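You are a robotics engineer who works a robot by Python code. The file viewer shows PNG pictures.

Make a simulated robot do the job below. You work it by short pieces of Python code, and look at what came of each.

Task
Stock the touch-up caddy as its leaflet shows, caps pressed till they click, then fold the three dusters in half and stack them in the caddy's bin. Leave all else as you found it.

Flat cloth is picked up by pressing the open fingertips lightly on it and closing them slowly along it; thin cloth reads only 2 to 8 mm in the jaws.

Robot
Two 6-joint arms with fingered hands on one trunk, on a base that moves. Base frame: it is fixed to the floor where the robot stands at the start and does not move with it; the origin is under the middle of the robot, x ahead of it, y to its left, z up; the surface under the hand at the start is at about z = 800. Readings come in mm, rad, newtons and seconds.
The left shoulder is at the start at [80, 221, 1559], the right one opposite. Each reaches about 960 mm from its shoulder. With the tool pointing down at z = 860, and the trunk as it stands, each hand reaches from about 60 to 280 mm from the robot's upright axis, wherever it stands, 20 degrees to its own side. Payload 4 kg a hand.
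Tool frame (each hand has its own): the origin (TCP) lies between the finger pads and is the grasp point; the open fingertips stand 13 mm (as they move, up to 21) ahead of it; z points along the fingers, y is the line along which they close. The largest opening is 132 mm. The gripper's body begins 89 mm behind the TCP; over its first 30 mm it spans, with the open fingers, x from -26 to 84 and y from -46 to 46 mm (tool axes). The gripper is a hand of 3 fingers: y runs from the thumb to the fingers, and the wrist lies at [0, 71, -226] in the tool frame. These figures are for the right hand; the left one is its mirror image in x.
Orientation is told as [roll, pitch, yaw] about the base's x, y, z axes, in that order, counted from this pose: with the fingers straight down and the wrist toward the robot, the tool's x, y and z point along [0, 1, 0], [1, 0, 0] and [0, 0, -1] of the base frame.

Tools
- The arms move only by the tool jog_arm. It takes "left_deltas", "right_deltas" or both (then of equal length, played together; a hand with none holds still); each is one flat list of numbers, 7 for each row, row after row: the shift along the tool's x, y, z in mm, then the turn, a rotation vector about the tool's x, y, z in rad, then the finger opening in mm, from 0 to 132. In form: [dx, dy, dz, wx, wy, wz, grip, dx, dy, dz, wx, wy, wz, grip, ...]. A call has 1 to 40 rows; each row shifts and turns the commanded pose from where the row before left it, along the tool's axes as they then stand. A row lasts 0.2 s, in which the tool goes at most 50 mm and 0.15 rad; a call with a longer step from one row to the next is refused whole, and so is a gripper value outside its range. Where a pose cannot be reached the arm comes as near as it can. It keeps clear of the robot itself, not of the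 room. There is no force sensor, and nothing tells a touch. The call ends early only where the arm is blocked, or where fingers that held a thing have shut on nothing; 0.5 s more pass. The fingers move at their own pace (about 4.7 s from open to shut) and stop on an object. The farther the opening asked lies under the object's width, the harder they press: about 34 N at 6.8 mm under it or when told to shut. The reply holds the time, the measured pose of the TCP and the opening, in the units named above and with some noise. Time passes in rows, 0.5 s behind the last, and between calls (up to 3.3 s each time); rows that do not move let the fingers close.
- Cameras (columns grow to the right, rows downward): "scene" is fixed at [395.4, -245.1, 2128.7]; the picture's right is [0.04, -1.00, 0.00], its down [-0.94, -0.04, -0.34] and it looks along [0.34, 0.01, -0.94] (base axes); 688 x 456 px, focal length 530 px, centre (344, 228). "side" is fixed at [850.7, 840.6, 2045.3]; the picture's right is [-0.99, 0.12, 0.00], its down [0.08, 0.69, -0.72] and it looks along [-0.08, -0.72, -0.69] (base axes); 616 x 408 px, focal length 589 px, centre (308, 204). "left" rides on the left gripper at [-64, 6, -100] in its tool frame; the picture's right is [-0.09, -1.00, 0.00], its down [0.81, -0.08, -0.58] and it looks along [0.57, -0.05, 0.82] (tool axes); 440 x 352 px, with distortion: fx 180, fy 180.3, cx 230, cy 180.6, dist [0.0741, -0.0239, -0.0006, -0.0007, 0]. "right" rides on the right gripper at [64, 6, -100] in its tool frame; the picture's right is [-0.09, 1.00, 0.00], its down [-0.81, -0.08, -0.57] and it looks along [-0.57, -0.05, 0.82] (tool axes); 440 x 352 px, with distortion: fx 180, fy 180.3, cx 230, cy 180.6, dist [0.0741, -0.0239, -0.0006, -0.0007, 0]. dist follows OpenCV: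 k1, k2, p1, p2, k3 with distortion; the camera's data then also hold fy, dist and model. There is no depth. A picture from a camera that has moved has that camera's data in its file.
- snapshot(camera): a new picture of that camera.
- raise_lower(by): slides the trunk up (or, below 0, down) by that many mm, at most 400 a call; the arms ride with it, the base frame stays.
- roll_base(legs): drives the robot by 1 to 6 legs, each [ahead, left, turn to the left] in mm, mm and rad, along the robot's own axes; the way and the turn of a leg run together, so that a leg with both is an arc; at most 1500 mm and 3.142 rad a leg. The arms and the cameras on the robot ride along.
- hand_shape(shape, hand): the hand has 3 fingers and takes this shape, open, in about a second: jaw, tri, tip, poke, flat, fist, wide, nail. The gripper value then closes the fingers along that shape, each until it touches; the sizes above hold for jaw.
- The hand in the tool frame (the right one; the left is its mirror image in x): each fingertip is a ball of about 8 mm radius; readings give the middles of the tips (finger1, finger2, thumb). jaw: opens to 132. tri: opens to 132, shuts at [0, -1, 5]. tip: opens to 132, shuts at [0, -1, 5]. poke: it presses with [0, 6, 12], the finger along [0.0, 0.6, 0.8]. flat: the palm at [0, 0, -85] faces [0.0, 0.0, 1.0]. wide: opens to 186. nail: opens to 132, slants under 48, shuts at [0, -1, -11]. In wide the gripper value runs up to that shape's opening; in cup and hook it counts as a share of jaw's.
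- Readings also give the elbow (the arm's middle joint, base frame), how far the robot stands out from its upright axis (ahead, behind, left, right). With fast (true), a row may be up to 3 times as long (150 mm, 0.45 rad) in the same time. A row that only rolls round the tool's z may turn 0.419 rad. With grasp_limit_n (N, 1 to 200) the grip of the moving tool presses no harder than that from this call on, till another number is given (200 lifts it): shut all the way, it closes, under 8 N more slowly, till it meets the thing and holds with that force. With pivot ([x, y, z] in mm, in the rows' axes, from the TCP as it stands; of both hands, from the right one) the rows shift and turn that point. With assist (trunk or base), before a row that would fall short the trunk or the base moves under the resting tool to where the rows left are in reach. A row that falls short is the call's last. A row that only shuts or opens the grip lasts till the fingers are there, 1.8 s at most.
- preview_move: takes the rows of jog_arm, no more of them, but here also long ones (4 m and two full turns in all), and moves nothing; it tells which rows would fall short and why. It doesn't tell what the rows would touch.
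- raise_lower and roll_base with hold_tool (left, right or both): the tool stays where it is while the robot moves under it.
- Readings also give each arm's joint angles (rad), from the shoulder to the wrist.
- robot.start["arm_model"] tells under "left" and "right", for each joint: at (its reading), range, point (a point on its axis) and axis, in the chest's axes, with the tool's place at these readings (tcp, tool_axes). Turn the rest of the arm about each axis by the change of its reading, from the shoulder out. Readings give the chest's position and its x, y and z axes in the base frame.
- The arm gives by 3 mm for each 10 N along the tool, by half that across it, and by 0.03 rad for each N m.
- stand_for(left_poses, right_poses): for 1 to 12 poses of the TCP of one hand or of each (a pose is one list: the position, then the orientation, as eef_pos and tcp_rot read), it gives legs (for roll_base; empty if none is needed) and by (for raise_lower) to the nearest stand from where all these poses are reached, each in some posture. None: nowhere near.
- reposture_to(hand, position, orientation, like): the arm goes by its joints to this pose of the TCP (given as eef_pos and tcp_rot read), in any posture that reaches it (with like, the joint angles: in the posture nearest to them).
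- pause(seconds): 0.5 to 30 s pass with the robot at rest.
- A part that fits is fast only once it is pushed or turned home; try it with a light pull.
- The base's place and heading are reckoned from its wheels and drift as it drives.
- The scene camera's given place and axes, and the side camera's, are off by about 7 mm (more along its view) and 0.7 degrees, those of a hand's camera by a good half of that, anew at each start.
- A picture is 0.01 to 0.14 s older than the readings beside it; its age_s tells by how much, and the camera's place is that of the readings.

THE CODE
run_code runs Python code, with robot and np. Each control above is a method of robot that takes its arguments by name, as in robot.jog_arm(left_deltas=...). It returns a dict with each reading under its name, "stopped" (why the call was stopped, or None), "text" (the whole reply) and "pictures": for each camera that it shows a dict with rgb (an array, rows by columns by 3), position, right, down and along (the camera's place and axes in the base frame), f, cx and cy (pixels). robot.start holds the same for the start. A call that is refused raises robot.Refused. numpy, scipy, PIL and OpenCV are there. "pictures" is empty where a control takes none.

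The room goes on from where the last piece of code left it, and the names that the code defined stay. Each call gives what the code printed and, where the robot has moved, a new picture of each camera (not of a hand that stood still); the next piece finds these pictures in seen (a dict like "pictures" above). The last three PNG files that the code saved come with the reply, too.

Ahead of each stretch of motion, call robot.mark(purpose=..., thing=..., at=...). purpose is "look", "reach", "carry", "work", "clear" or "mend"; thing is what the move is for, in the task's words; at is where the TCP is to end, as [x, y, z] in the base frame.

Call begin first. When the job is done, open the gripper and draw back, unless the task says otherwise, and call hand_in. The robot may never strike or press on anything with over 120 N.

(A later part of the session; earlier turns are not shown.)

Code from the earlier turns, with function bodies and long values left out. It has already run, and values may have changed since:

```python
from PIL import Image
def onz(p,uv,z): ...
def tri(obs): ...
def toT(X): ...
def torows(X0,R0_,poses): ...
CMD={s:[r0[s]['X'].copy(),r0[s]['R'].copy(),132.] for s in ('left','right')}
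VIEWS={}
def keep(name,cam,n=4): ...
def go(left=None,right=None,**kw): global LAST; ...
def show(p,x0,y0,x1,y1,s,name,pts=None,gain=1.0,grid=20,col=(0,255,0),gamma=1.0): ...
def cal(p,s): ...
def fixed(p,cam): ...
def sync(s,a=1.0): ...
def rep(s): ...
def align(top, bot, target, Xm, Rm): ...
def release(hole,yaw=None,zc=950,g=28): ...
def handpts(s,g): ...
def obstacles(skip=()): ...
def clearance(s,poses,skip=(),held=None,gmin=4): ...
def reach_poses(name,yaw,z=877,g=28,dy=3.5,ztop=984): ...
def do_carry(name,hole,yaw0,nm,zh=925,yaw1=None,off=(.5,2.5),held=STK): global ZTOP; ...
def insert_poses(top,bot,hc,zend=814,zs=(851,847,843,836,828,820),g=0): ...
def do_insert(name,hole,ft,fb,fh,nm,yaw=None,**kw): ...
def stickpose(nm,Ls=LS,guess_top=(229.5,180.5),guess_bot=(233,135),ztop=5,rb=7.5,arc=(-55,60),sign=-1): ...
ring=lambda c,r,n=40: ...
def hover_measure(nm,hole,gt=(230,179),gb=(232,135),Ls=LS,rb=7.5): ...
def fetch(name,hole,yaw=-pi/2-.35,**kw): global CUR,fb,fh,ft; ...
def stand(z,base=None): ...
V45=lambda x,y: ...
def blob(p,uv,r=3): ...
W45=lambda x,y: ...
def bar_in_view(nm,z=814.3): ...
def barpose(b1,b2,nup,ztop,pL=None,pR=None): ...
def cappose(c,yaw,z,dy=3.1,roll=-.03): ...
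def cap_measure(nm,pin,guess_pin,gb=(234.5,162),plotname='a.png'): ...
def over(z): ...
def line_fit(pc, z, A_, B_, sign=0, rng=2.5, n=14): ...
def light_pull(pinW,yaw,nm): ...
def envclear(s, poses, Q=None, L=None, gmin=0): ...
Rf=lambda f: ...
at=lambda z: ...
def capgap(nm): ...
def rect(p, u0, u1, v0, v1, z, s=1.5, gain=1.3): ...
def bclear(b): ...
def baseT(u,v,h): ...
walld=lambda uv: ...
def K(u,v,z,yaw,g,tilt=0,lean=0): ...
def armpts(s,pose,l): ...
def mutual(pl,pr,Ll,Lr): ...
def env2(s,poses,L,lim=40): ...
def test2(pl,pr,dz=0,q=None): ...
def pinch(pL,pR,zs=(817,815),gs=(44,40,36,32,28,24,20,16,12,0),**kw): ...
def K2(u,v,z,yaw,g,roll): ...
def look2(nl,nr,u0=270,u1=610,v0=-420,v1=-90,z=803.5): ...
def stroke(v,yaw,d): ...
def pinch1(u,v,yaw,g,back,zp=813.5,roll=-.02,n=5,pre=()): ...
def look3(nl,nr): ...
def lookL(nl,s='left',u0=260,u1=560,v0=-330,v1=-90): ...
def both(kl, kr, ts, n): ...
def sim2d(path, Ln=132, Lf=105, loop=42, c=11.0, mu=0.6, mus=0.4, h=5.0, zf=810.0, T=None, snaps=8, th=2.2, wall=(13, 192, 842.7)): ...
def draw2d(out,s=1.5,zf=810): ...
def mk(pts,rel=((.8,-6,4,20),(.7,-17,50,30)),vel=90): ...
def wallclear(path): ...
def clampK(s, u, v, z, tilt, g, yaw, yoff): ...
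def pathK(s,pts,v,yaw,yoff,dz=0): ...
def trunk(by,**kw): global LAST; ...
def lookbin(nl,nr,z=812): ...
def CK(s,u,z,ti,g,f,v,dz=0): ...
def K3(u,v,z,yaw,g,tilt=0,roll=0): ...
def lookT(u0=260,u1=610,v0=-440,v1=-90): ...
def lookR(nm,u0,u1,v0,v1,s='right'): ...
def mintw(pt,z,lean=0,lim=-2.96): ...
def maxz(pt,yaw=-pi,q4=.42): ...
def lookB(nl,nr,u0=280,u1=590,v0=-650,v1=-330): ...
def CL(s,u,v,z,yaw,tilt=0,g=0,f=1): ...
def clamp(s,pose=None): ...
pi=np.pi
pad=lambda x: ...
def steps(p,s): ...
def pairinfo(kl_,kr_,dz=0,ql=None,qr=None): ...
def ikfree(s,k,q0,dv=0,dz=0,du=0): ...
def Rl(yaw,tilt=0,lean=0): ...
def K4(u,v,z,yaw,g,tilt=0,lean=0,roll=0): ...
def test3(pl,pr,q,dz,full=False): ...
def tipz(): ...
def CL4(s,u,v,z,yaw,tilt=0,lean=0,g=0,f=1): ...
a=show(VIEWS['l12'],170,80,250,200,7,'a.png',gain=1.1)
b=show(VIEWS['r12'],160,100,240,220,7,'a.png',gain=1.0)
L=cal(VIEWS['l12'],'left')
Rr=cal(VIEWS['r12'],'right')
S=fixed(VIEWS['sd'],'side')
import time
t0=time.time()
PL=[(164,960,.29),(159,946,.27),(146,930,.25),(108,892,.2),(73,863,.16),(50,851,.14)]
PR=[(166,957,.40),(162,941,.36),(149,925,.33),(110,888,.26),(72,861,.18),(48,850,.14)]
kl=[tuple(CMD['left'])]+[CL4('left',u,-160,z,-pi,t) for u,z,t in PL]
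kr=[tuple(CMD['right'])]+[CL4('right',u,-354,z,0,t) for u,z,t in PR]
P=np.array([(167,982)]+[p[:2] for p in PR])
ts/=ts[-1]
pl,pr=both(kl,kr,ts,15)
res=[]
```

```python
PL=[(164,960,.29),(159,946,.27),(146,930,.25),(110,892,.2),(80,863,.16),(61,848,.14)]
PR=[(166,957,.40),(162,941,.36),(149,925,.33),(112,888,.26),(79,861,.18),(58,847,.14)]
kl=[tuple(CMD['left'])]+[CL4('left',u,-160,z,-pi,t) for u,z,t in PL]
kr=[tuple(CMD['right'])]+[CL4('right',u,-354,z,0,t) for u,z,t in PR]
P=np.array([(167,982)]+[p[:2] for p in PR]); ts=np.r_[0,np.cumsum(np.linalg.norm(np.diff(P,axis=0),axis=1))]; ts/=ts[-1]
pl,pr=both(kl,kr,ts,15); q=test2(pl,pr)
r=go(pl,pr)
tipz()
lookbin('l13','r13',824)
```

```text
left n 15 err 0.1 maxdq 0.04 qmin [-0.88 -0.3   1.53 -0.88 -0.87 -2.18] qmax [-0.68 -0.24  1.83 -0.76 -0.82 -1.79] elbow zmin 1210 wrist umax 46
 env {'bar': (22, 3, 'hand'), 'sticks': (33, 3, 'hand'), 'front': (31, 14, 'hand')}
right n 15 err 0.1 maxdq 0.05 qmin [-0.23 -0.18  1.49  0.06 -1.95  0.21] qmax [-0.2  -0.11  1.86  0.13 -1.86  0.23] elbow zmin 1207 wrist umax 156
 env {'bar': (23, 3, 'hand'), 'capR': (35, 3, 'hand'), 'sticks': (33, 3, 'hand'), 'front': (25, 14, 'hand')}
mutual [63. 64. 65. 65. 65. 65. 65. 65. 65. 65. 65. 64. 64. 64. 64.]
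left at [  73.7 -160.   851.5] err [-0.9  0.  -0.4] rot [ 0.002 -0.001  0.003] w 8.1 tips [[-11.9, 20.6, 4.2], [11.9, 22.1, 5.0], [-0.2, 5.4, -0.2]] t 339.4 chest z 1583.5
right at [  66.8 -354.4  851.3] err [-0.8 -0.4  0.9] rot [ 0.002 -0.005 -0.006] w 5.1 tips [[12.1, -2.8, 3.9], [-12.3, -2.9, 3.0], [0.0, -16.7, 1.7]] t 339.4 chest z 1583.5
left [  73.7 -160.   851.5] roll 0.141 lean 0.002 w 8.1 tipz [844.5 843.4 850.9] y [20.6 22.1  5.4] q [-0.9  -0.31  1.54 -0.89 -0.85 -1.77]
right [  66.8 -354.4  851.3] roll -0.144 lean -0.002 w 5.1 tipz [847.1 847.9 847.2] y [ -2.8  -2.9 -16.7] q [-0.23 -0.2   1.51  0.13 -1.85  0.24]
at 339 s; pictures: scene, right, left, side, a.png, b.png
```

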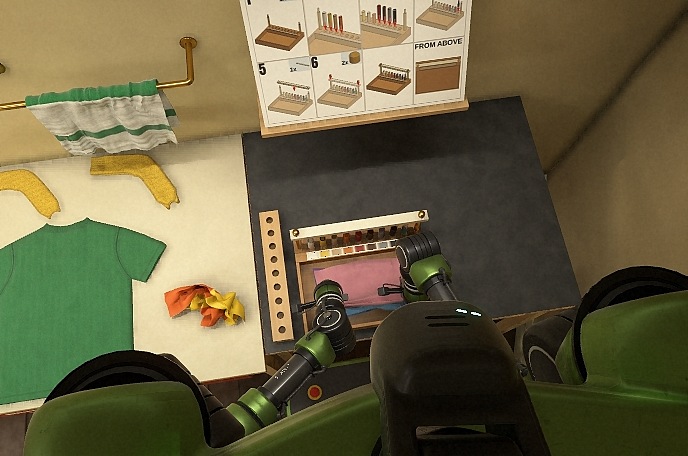

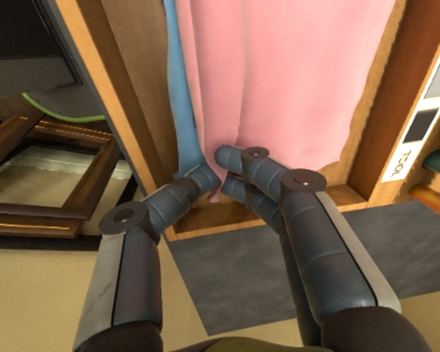

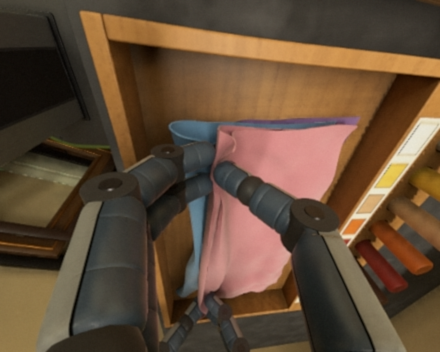

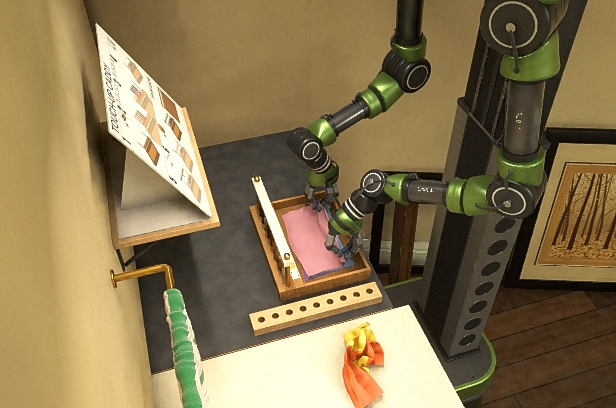

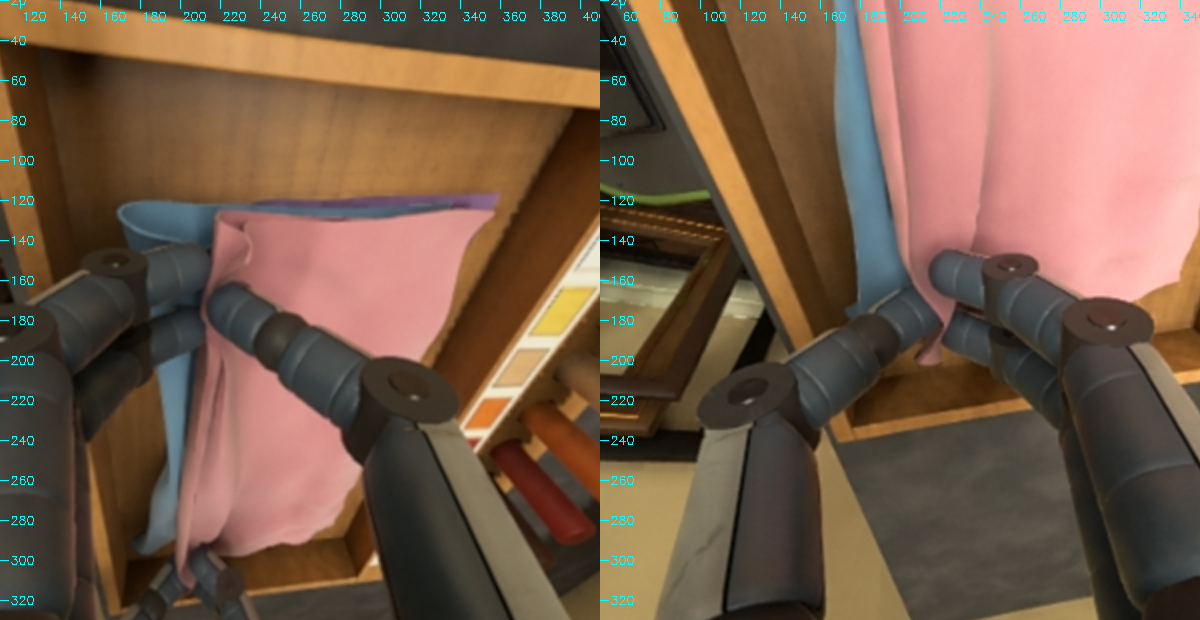

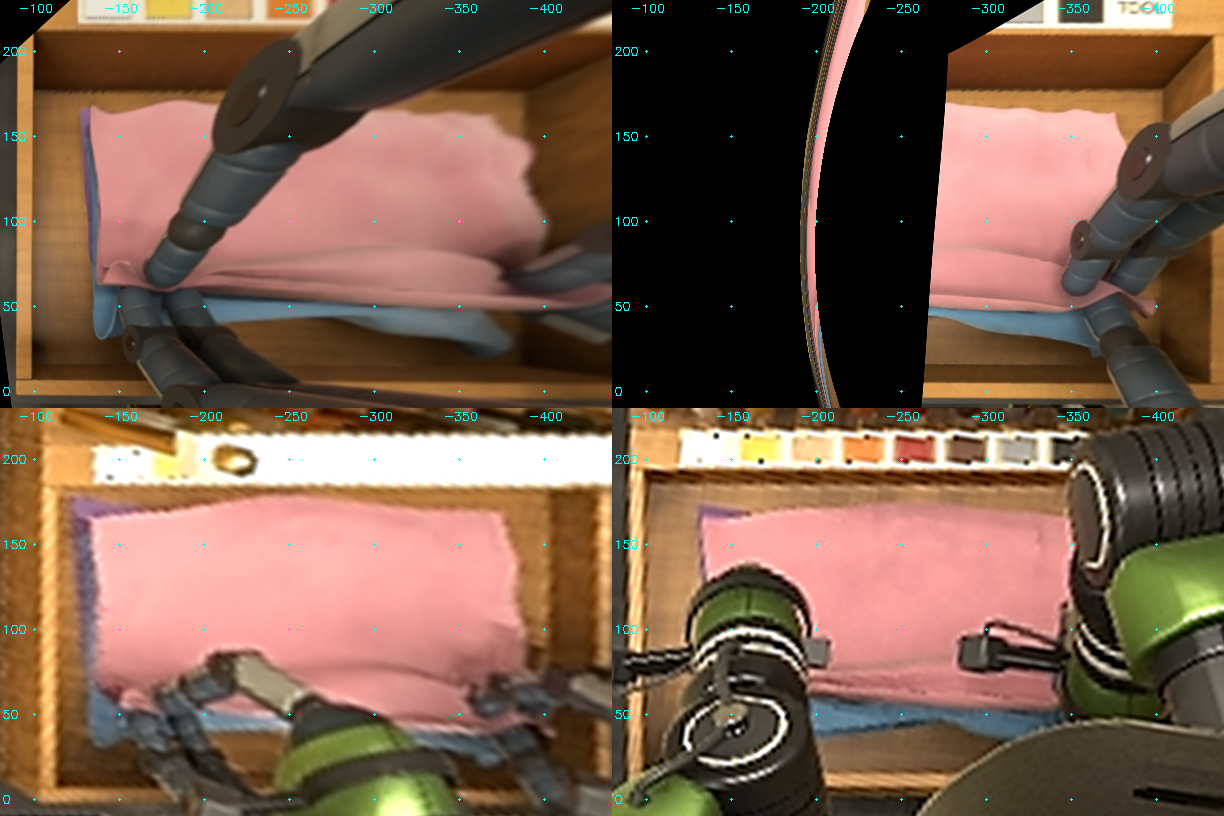

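```python
keep('l13','left',12); keep('r13','right',12); keep('sd','side',16)
show(VIEWS['l13'],200,100,370,170,7,'a.png',gain=1.25)
show(VIEWS['r13'],240,110,370,190,8,'c.png',gain=0.95)
show(VIEWS['sd'],275,200,355,290,11,'b.png',gain=0.9)
```

```text
at 339 s; pictures: a.png, c.png, b.png
```

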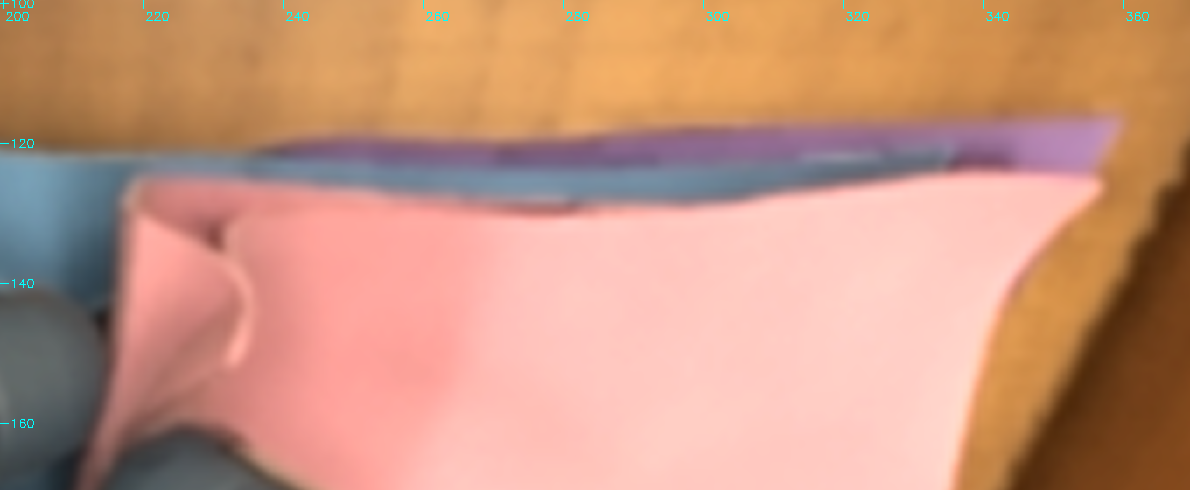

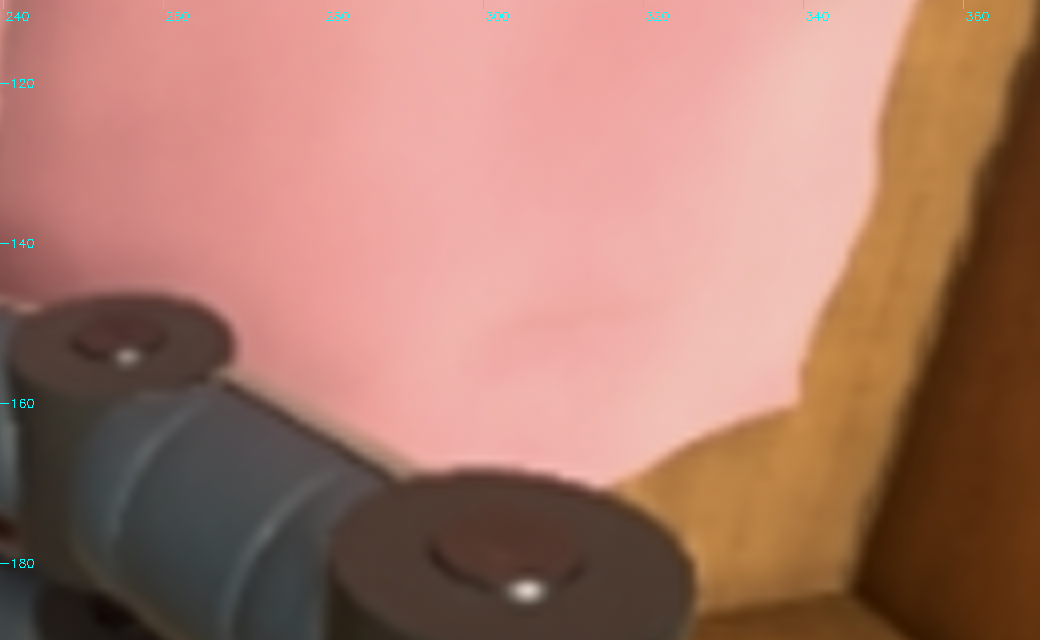

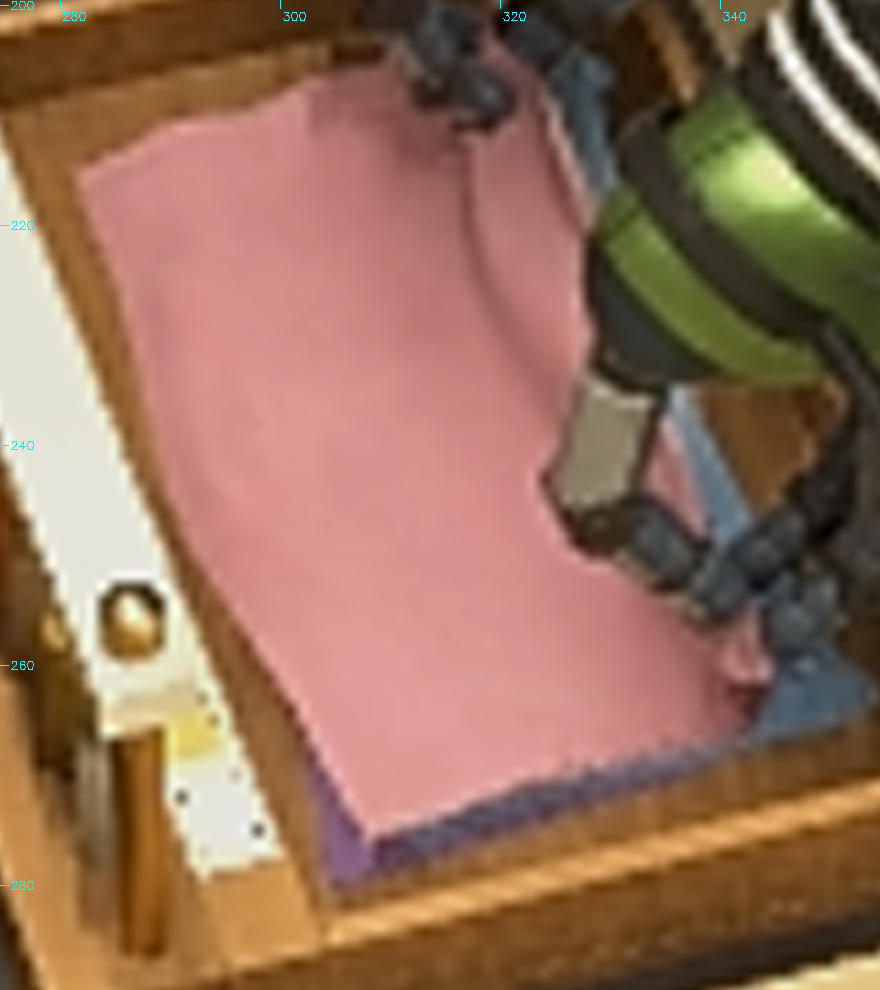

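```python
kl=[tuple(CMD['left']),K3(68,-160,853,-pi,0,.24),K3(65,-160,854,-pi,16,.27),K3(57,-160,858,-pi,24,.28),K3(43,-162,867,-pi,24,.24),K3(46,-166,888,-pi,24,.16)]
kr=[tuple(CMD['right']),K3(62,-354,852,0,0,.24),K3(60,-354,853,0,16,.27),K3(54,-354,858,0,24,.28),K3(42,-354,867,0,24,.28),K3(46,-354,888,0,24,.28)]
pl,pr=both(kl,kr,[0,.17,.36,.55,.77,1],13)
gs=[0,0,0,16,16,20,24,24,24,24,24,24,24]
pl=[(a[0],a[1],g) for a,g in zip(pl,gs)]; pr=[(a[0],a[1],g) for a,g in zip(pr,gs)]
q=test2(pl,pr)
for a,b in zip(pl,pr): print(toT(a[0]).round(0),round(a[2]),toT(b[0]).round(0),round(b[2]))
```

```text
left n 13 err 0.1 maxdq 0.08 qmin [-1.08 -0.37  1.52 -1.1  -0.98 -1.75] qmax [-0.9  -0.31  1.69 -0.87 -0.84 -1.51] elbow zmin 1215 wrist umax -33
 env {'front': (10, 8, 'hand')}
right n 13 err 0.1 maxdq 0.04 qmin [-0.29 -0.35  1.51  0.11 -1.83  0.24] qmax [-0.24 -0.2   1.75  0.13 -1.73  0.29] elbow zmin 1209 wrist umax 99
 env {'front': (9, 7, 'hand')}
mutual [64. 64. 64. 64. 64. 64. 64. 64. 62. 61. 60. 59. 58.]
[  73. -160.  852.] 0 [  66. -354.  851.] 0
[  70. -160.  853.] 0 [  64. -354.  851.] 0
[  68. -160.  853.] 0 [  62. -354.  852.] 0
[  67. -160.  853.] 16 [  61. -354.  852.] 16
[  65. -160.  854.] 16 [  60. -354.  853.] 16
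[  62. -160.  855.] 20 [  58. -354.  855.] 20
[  57. -160.  858.] 24 [  54. -354.  858.] 24
[  49. -161.  861.] 24 [  48. -354.  861.] 24
[  43. -162.  866.] 24 [  42. -354.  866.] 24
[  43. -163.  871.] 24 [  42. -354.  871.] 24
[  43. -164.  878.] 24 [  43. -354.  878.] 24
[  45. -165.  884.] 24 [  44. -354.  884.] 24
[  46. -166.  888.] 24 [  46. -354.  888.] 24
at 339 s; pictures: none, as the robot has not moved
```

```python
robot.mark(purpose='clear',thing='pink duster',at=[float(x) for x in pl[-1][0]])
r=go(pl,pr)
lookbin('l14','r14',826)
```

```text
left at [  45.4 -165.7  888.2] err [-0.6  0.3  0.2] rot [0.002 0.    0.001] w 23.1 tips [[-11.6, 20.0, 5.4], [12.1, 20.4, 5.9], [-0.5, -20.6, 3.5]] t 343.0 chest z 1583.5
right at [  45.2 -354.7  888.7] err [-0.8 -0.7  0.7] rot [-0.003  0.004 -0.002] w 22.8 tips [[12.1, 20.2, 5.0], [-11.8, 20.0, 5.0], [-0.2, -20.9, 3.6]] t 343.0 chest z 1583.5
at 343 s; pictures: scene, right, left, side, a.png, b.png
```

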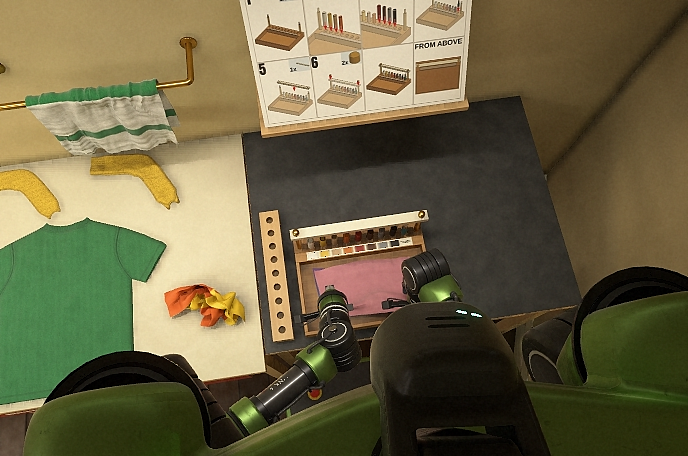

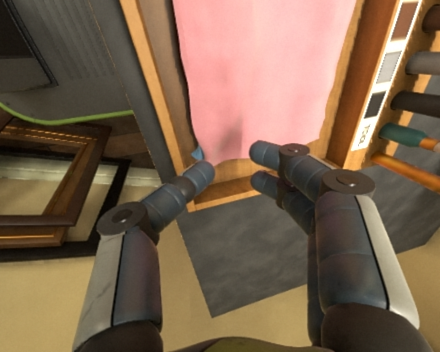

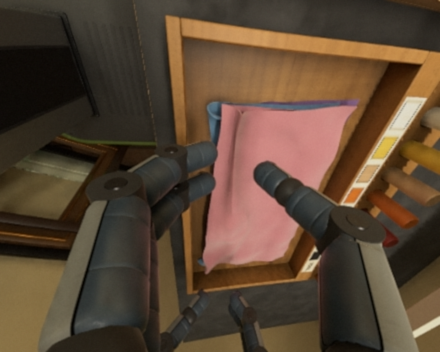

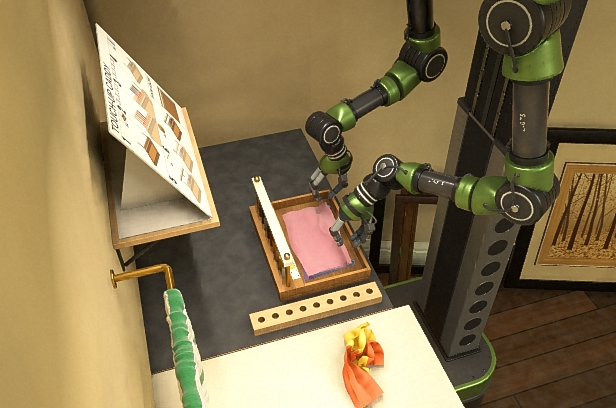

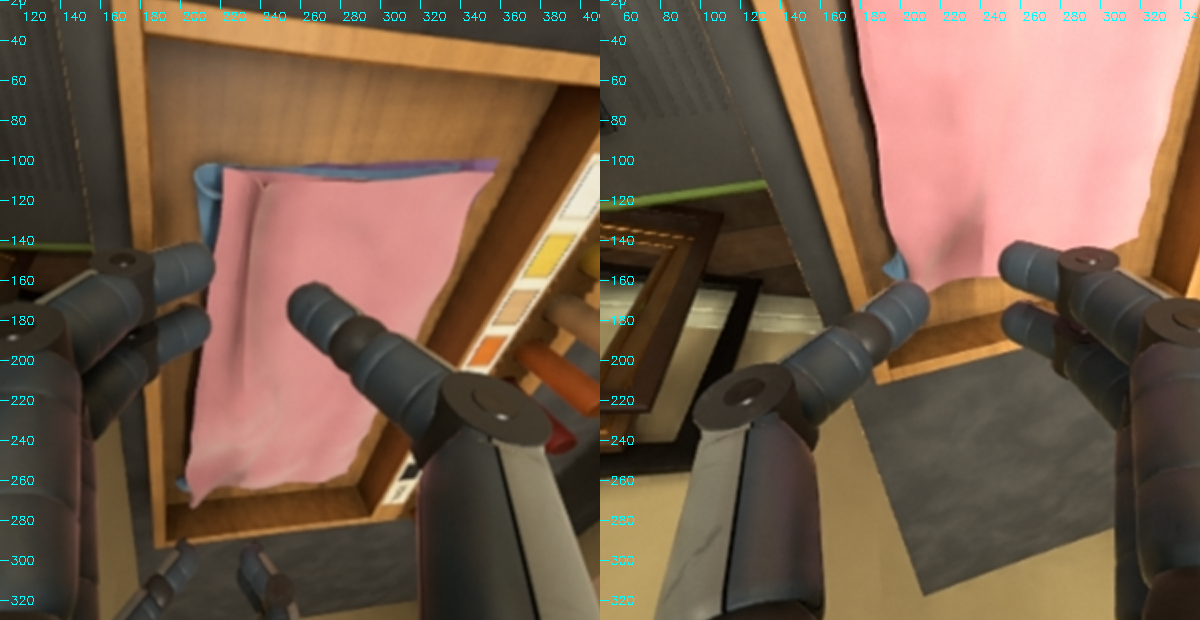

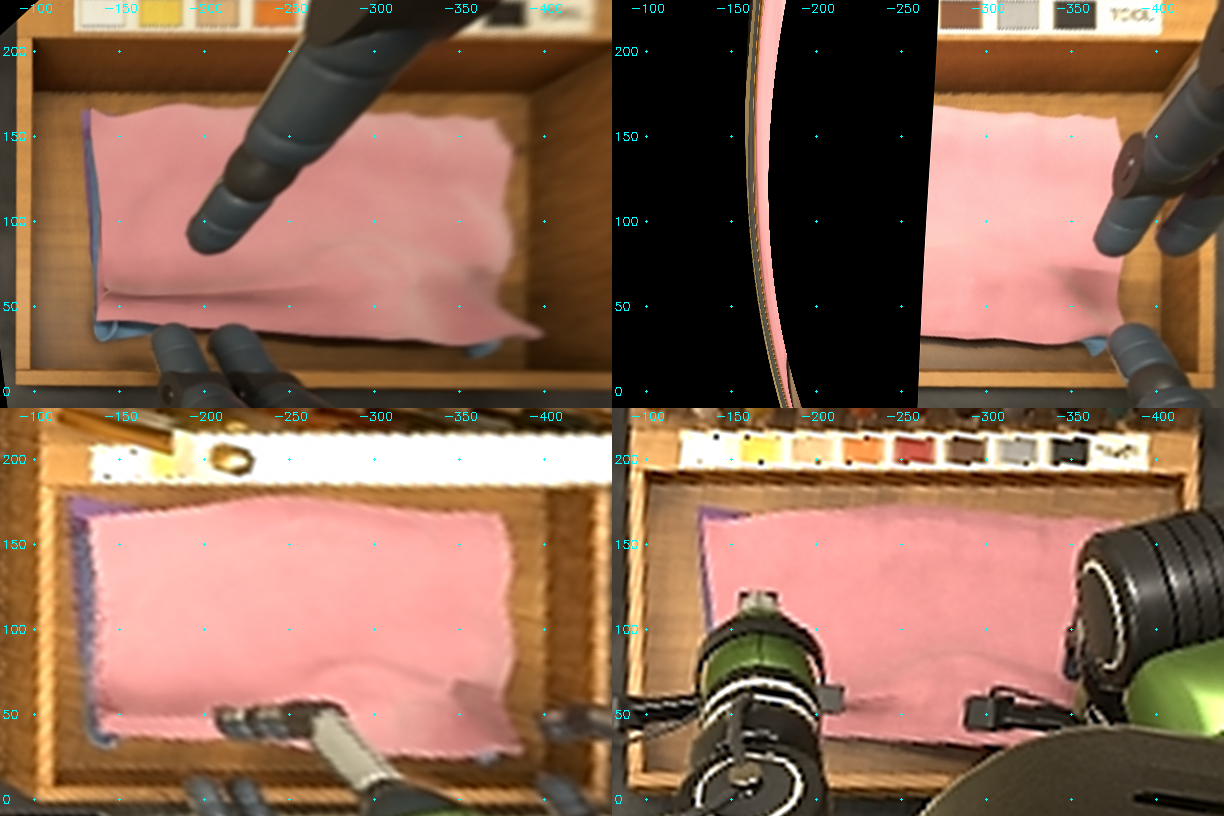

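```python
keep('l14','left',12); keep('r14','right',12); keep('sd','side',16)
a=show(VIEWS['l14'],195,90,285,285,5,'a.png',gain=1.2); b=show(VIEWS['r14'],170,60,280,200,5.5,'a.png',gain=0.9)
H=max(a.shape[0],b.shape[0]); pad=lambda x:np.pad(x,((0,H-x.shape[0]),(0,0),(0,0)))
Image.fromarray(np.hstack([pad(a),pad(b)])).save('a.png')
show(VIEWS['sd'],275,195,365,290,10,'b.png',gain=0.9)
```

```text
at 343 s; pictures: a.png, b.png
```

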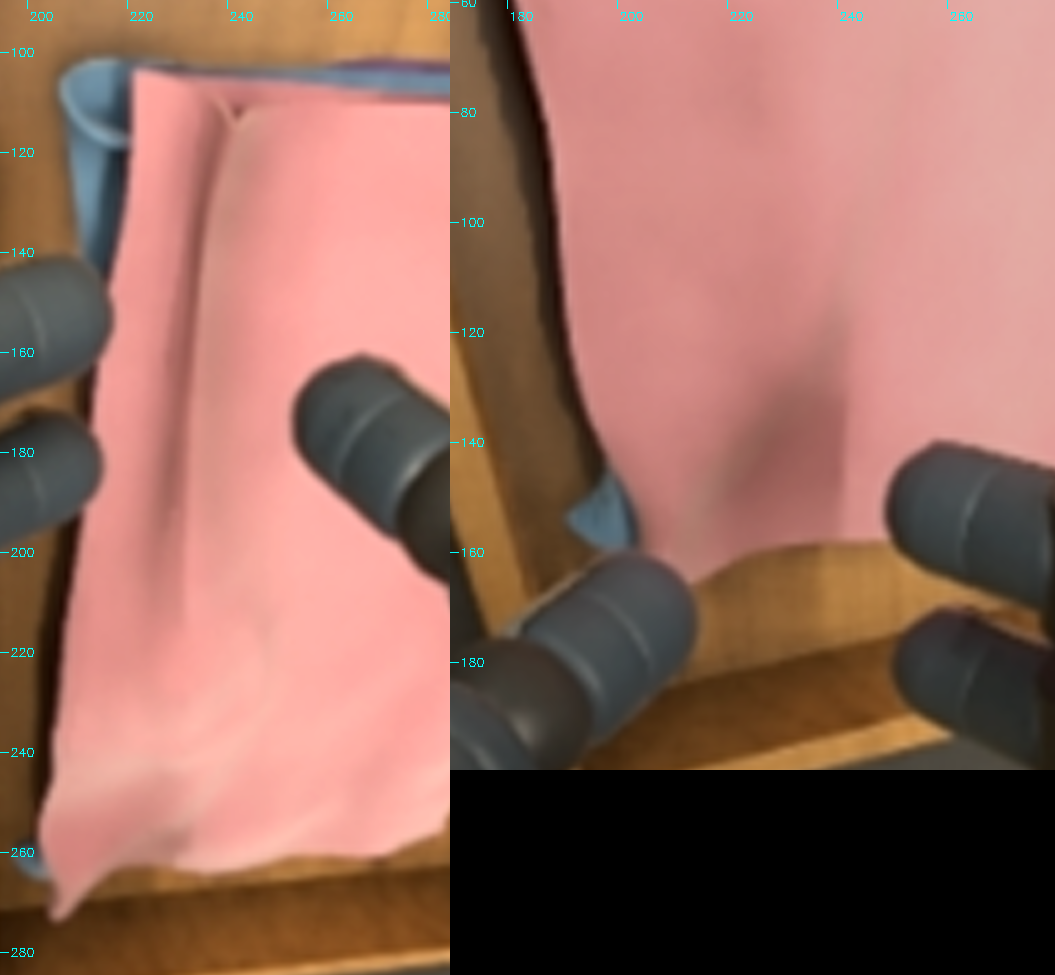

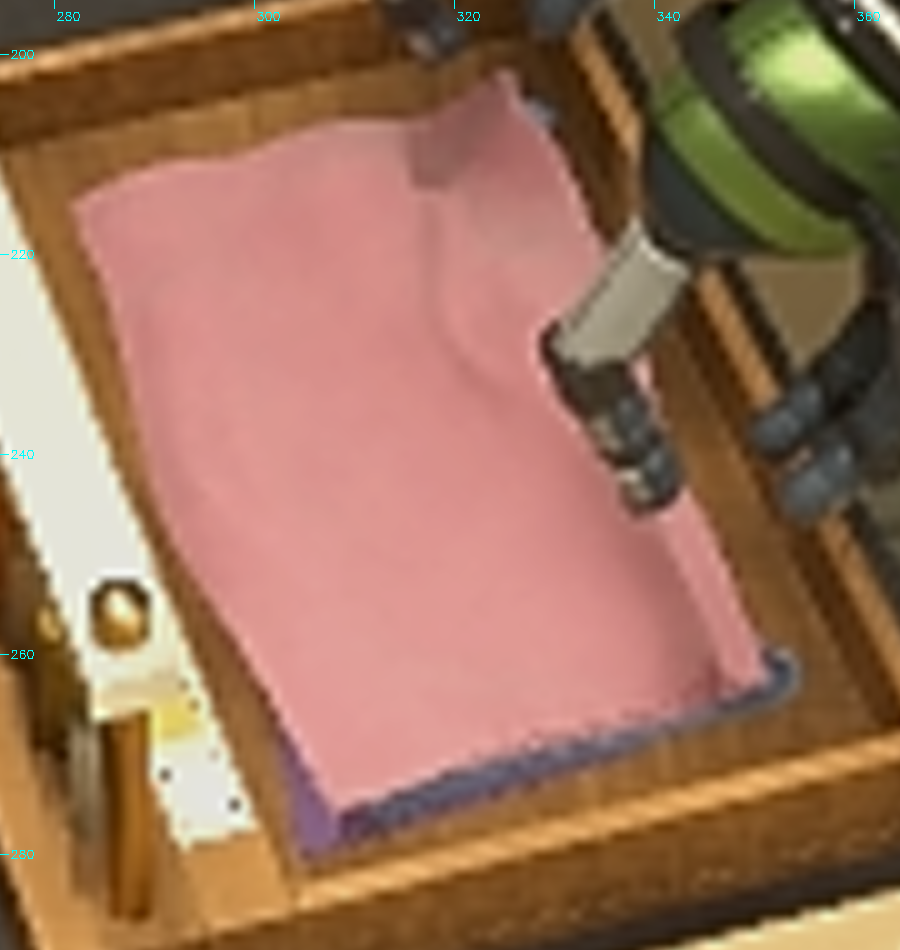

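```python
L=cal(VIEWS['l14'],'left'); Rr=cal(VIEWS['r14'],'right'); S=fixed(VIEWS['sd'],'side')
for name,obs in {'fold R':[(L,(205.5,273.5)),(S,(325,201.5))],'fold L':[(L,(221.5,104)),(S,(351,263))],'hem L':[(L,(357,106)),(S,(308.5,275.5))],'hem R':[(Rr,(319.5,139)),(S,(282,215)),(L,(284,255))]}.items():
    X,e=tri(obs); print(name,toT(X).round(1),e)
# fold line in right and left views
for px in [(182,65),(188.5,90),(190,115),(194,135),(200,147),(204,159)]: print('r',px,[toT(onz(Rr,px,z))[:2].round(0).tolist() for z in (826,834,842)])
for px in [(220,125),(212,170),(208,205),(205,235),(202.5,255),(204.5,267)]: print('l',px,[toT(onz(L,px,z))[:2].round(0).tolist() for z in (826,834,842)])
```

```text
fold R [  32.1 -376.7  836.9] [0.5, 0.5]
fold L [  41.6 -136.6  827.2] [0.1, 0.1]
hem L [ 164.5 -132.2  827.5] [0.8, 0.8]
hem R [ 166.5 -378.9  820.4] [1.6, 1.1, 1.0]
r (182, 65) [[30.0, -294.0], [30.0, -293.0], [30.0, -293.0]]
r (188.5, 90) [[31.0, -310.0], [31.0, -309.0], [30.0, -308.0]]
r (190, 115) [[28.0, -328.0], [28.0, -326.0], [27.0, -324.0]]
r (194, 135) [[28.0, -345.0], [27.0, -343.0], [27.0, -340.0]]
r (200, 147) [[31.0, -358.0], [30.0, -354.0], [30.0, -351.0]]
r (204, 159) [[32.0, -371.0], [32.0, -367.0], [31.0, -363.0]]
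l (220, 125) [[41.0, -154.0], [40.0, -151.0], [39.0, -149.0]]
l (212, 170) [[36.0, -200.0], [35.0, -195.0], [34.0, -190.0]]
l (208, 205) [[33.0, -249.0], [32.0, -241.0], [32.0, -234.0]]
l (205, 235) [[30.0, -302.0], [30.0, -292.0], [29.0, -282.0]]
l (202.5, 255) [[27.0, -347.0], [27.0, -334.0], [27.0, -322.0]]
l (204.5, 267) [[31.0, -379.0], [30.0, -365.0], [30.0, -351.0]]
at 343 s; pictures: none, as the robot has not moved
```

```python
kl=[tuple(CMD['left']),K3(40,-155,935,-pi,45,.2),K3(10,-120,990,-pi,70,.25)]
kr=[tuple(CMD['right']),K3(40,-368,935,0.05,45,.42),K3(15,-420,990,0.15,70,.58)]
pl,pr=both(kl,kr,[0,.4,1],9); q=test2(pl,pr); print(steps(pr,'right'))
pv=robot.preview_move(left_deltas=torows(CMD['left'][0],CMD['left'][1],pl),right_deltas=torows(CMD['right'][0],CMD['right'][1],pr)); print(pv['text'])
```

```text
left n 9 err 0.0 maxdq 0.06 qmin [-1.15 -0.61  1.72 -0.92 -1.18 -1.81] qmax [-1.01 -0.38  2.1  -0.87 -1.   -1.77] elbow zmin 1221 wrist umax -61
 env {'front': (38, 0, 'hand')}
right n 9 err 0.0 maxdq 0.07 qmin [-0.29 -0.7   1.79 -0.09 -1.8  -0.03] qmax [-0.09 -0.37  2.22  0.11 -1.64  0.29] elbow zmin 1220 wrist umax 46
 env {'front': (36, 0, 'hand')}
mutual [ 60.  65.  73.  84.  99. 118. 138. 156. 167.]
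(array([ 8., 13., 16., 17., 18., 19., 18., 14.,  9.]), array([0.023, 0.037, 0.047, 0.051, 0.046, 0.044, 0.039, 0.031, 0.019]))
every row is in reach
left fingertips at the last pose, as now bent (base frame): [[548.0, -155.0, 980.0], [553.0, -179.0, 979.0], [589.0, -160.0, 991.0]]
right fingertips at the last pose, as now bent (base frame): [[646.0, -440.0, 996.0], [653.0, -462.0, 998.0], [617.0, -464.0, 976.0]]
at 343 s; pictures: scene, side
```

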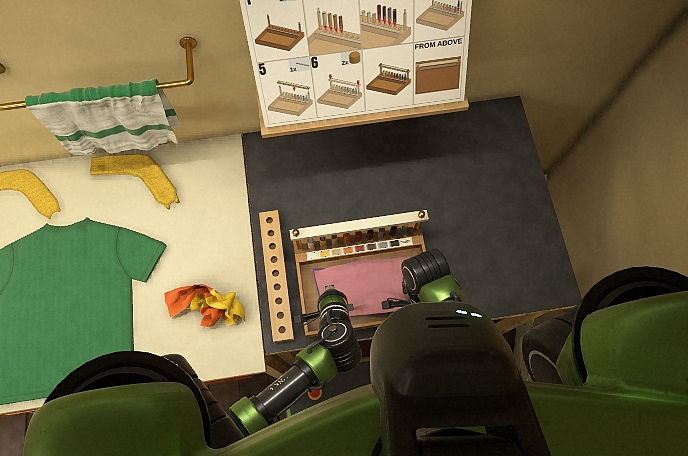

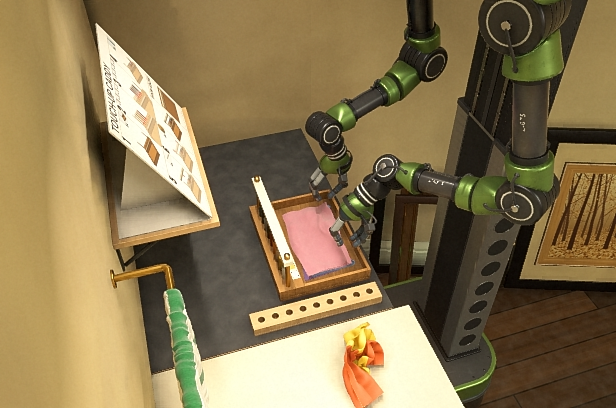

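```python
robot.mark(purpose='clear',thing='caddy',at=[float(x) for x in pl[-1][0]])
r=go(pl,pr)
keep('l15','left',10); keep('r15','right',10); keep('sd','side',12); keep('sc','scene',12)
a=show(VIEWS['sc'],240,180,460,360,4,'a.png',gain=1.2)
b=show(VIEWS['sd'],230,160,400,345,5,'b.png',gain=1.0)
s0=robot.start['pictures']
Image.fromarray(np.vstack([np.hstack([s0['scene']['rgb'],VIEWS['sc']['rgb'].astype(np.uint8)]),np.pad(np.hstack([s0['side']['rgb'],VIEWS['sd']['rgb'].astype(np.uint8)]),((0,0),(0,144),(0,0)))])).save('c.png')
```

```text
left at [   9.2 -119.5  990. ] err [-0.8  0.5  0. ] rot [-0.002 -0.001 -0.002] w 69.7 tips [[-12.3, 41.4, 5.5], [12.0, 43.1, 5.8], [-0.3, -44.6, 4.0]] t 346.1 chest z 1583.5
right at [  13.7 -420.   990.8] err [-1.3 -0.   0.8] rot [ 0.001  0.004 -0.001] w 69.5 tips [[12.3, 42.9, 5.7], [-12.3, 41.8, 5.5], [0.5, -44.5, 4.5]] t 346.1 chest z 1583.5
at 346 s; pictures: scene, right, left, side, a.png, b.png, c.png
```

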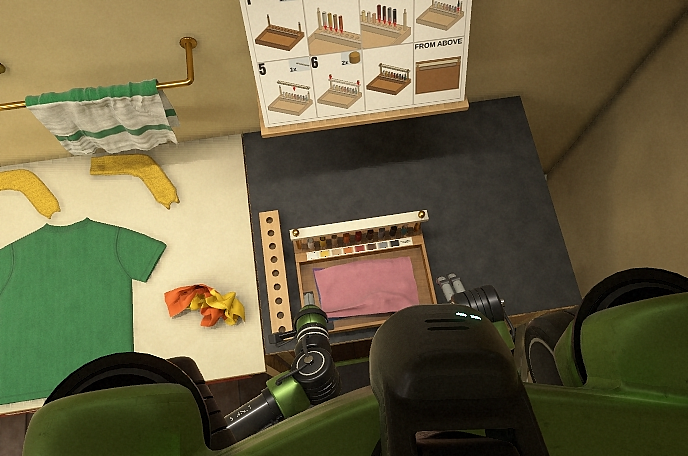

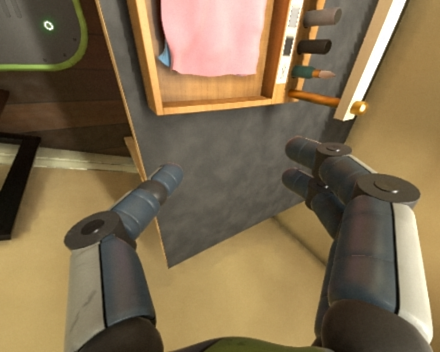

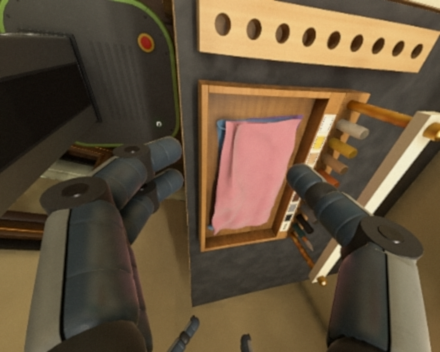

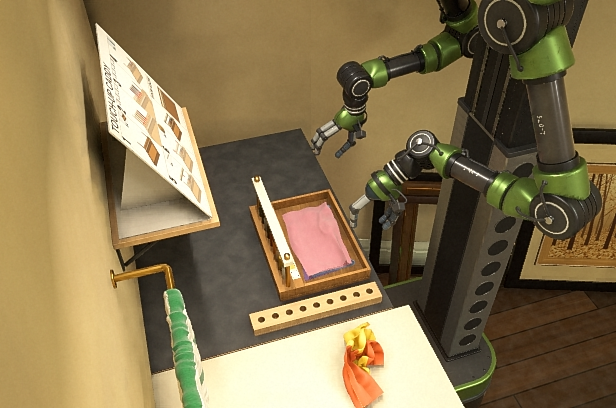

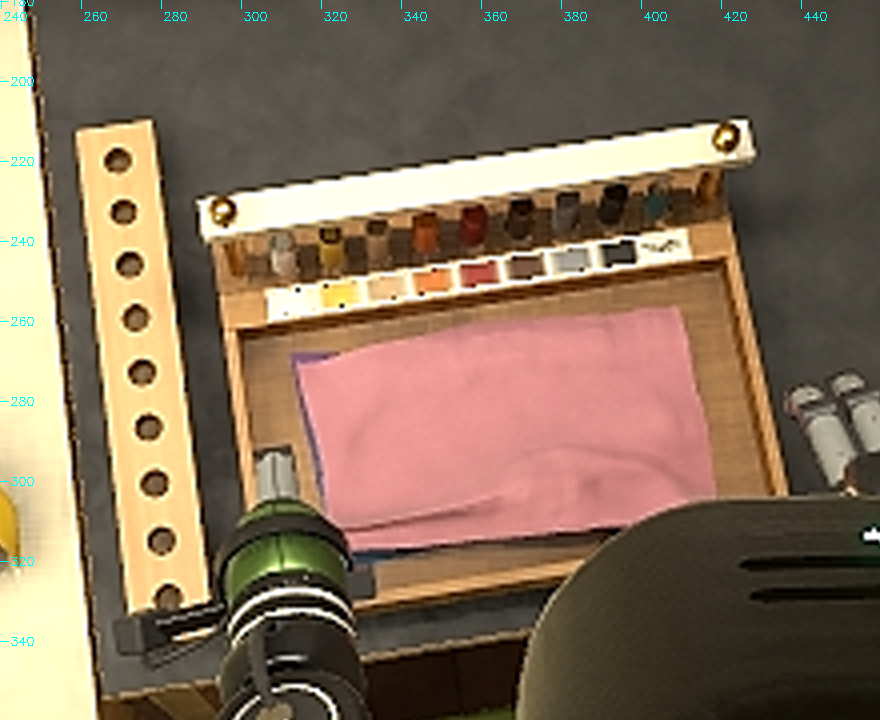

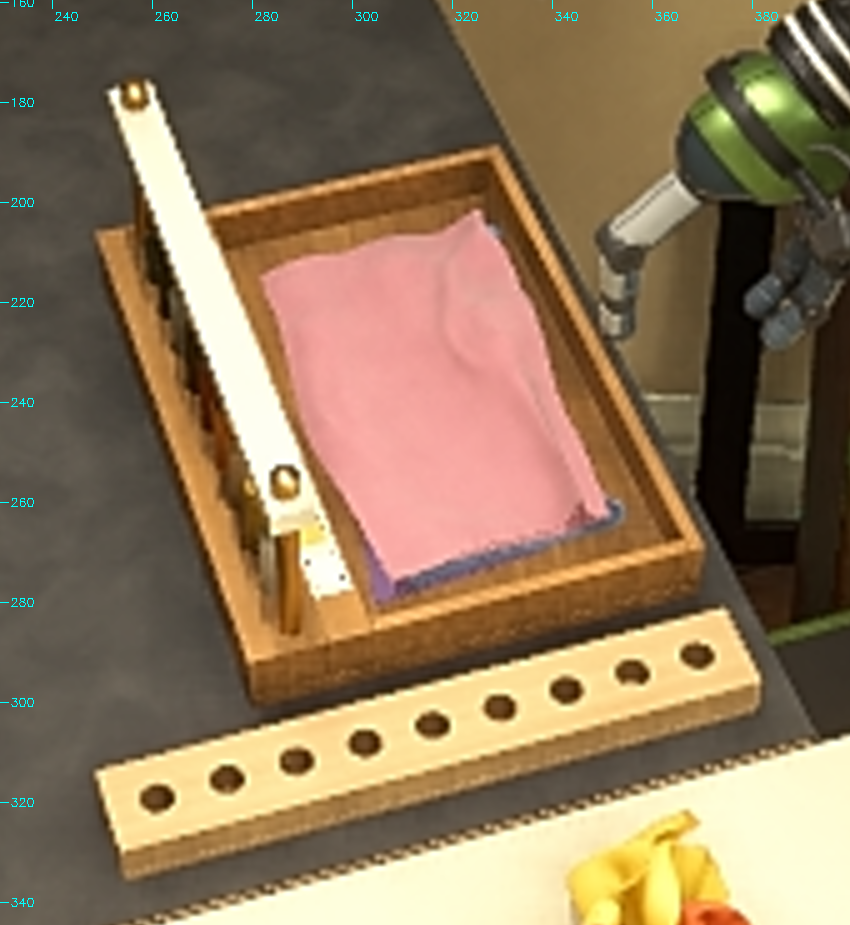

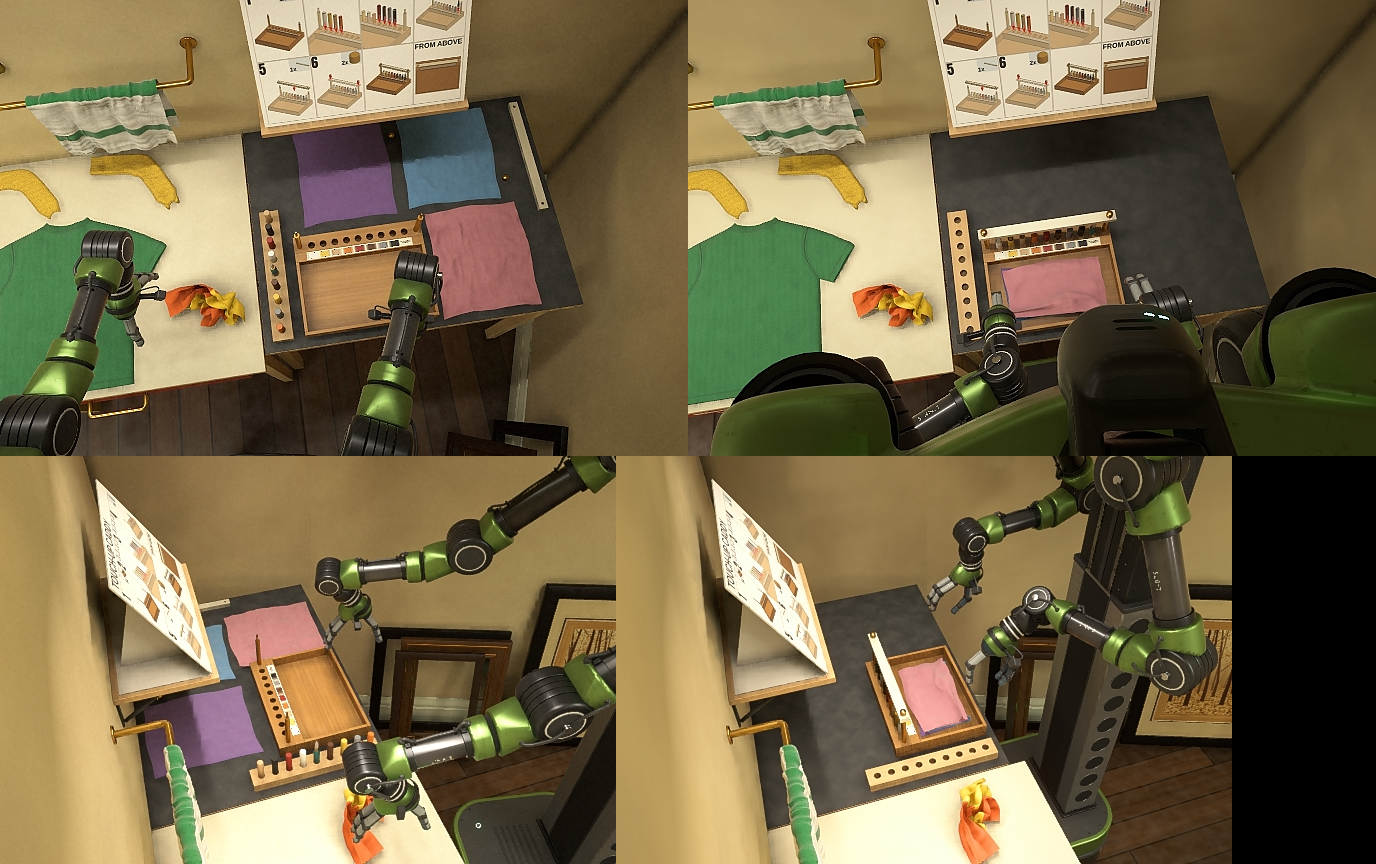

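Request:
hand_in()

```text
Handed in.
```

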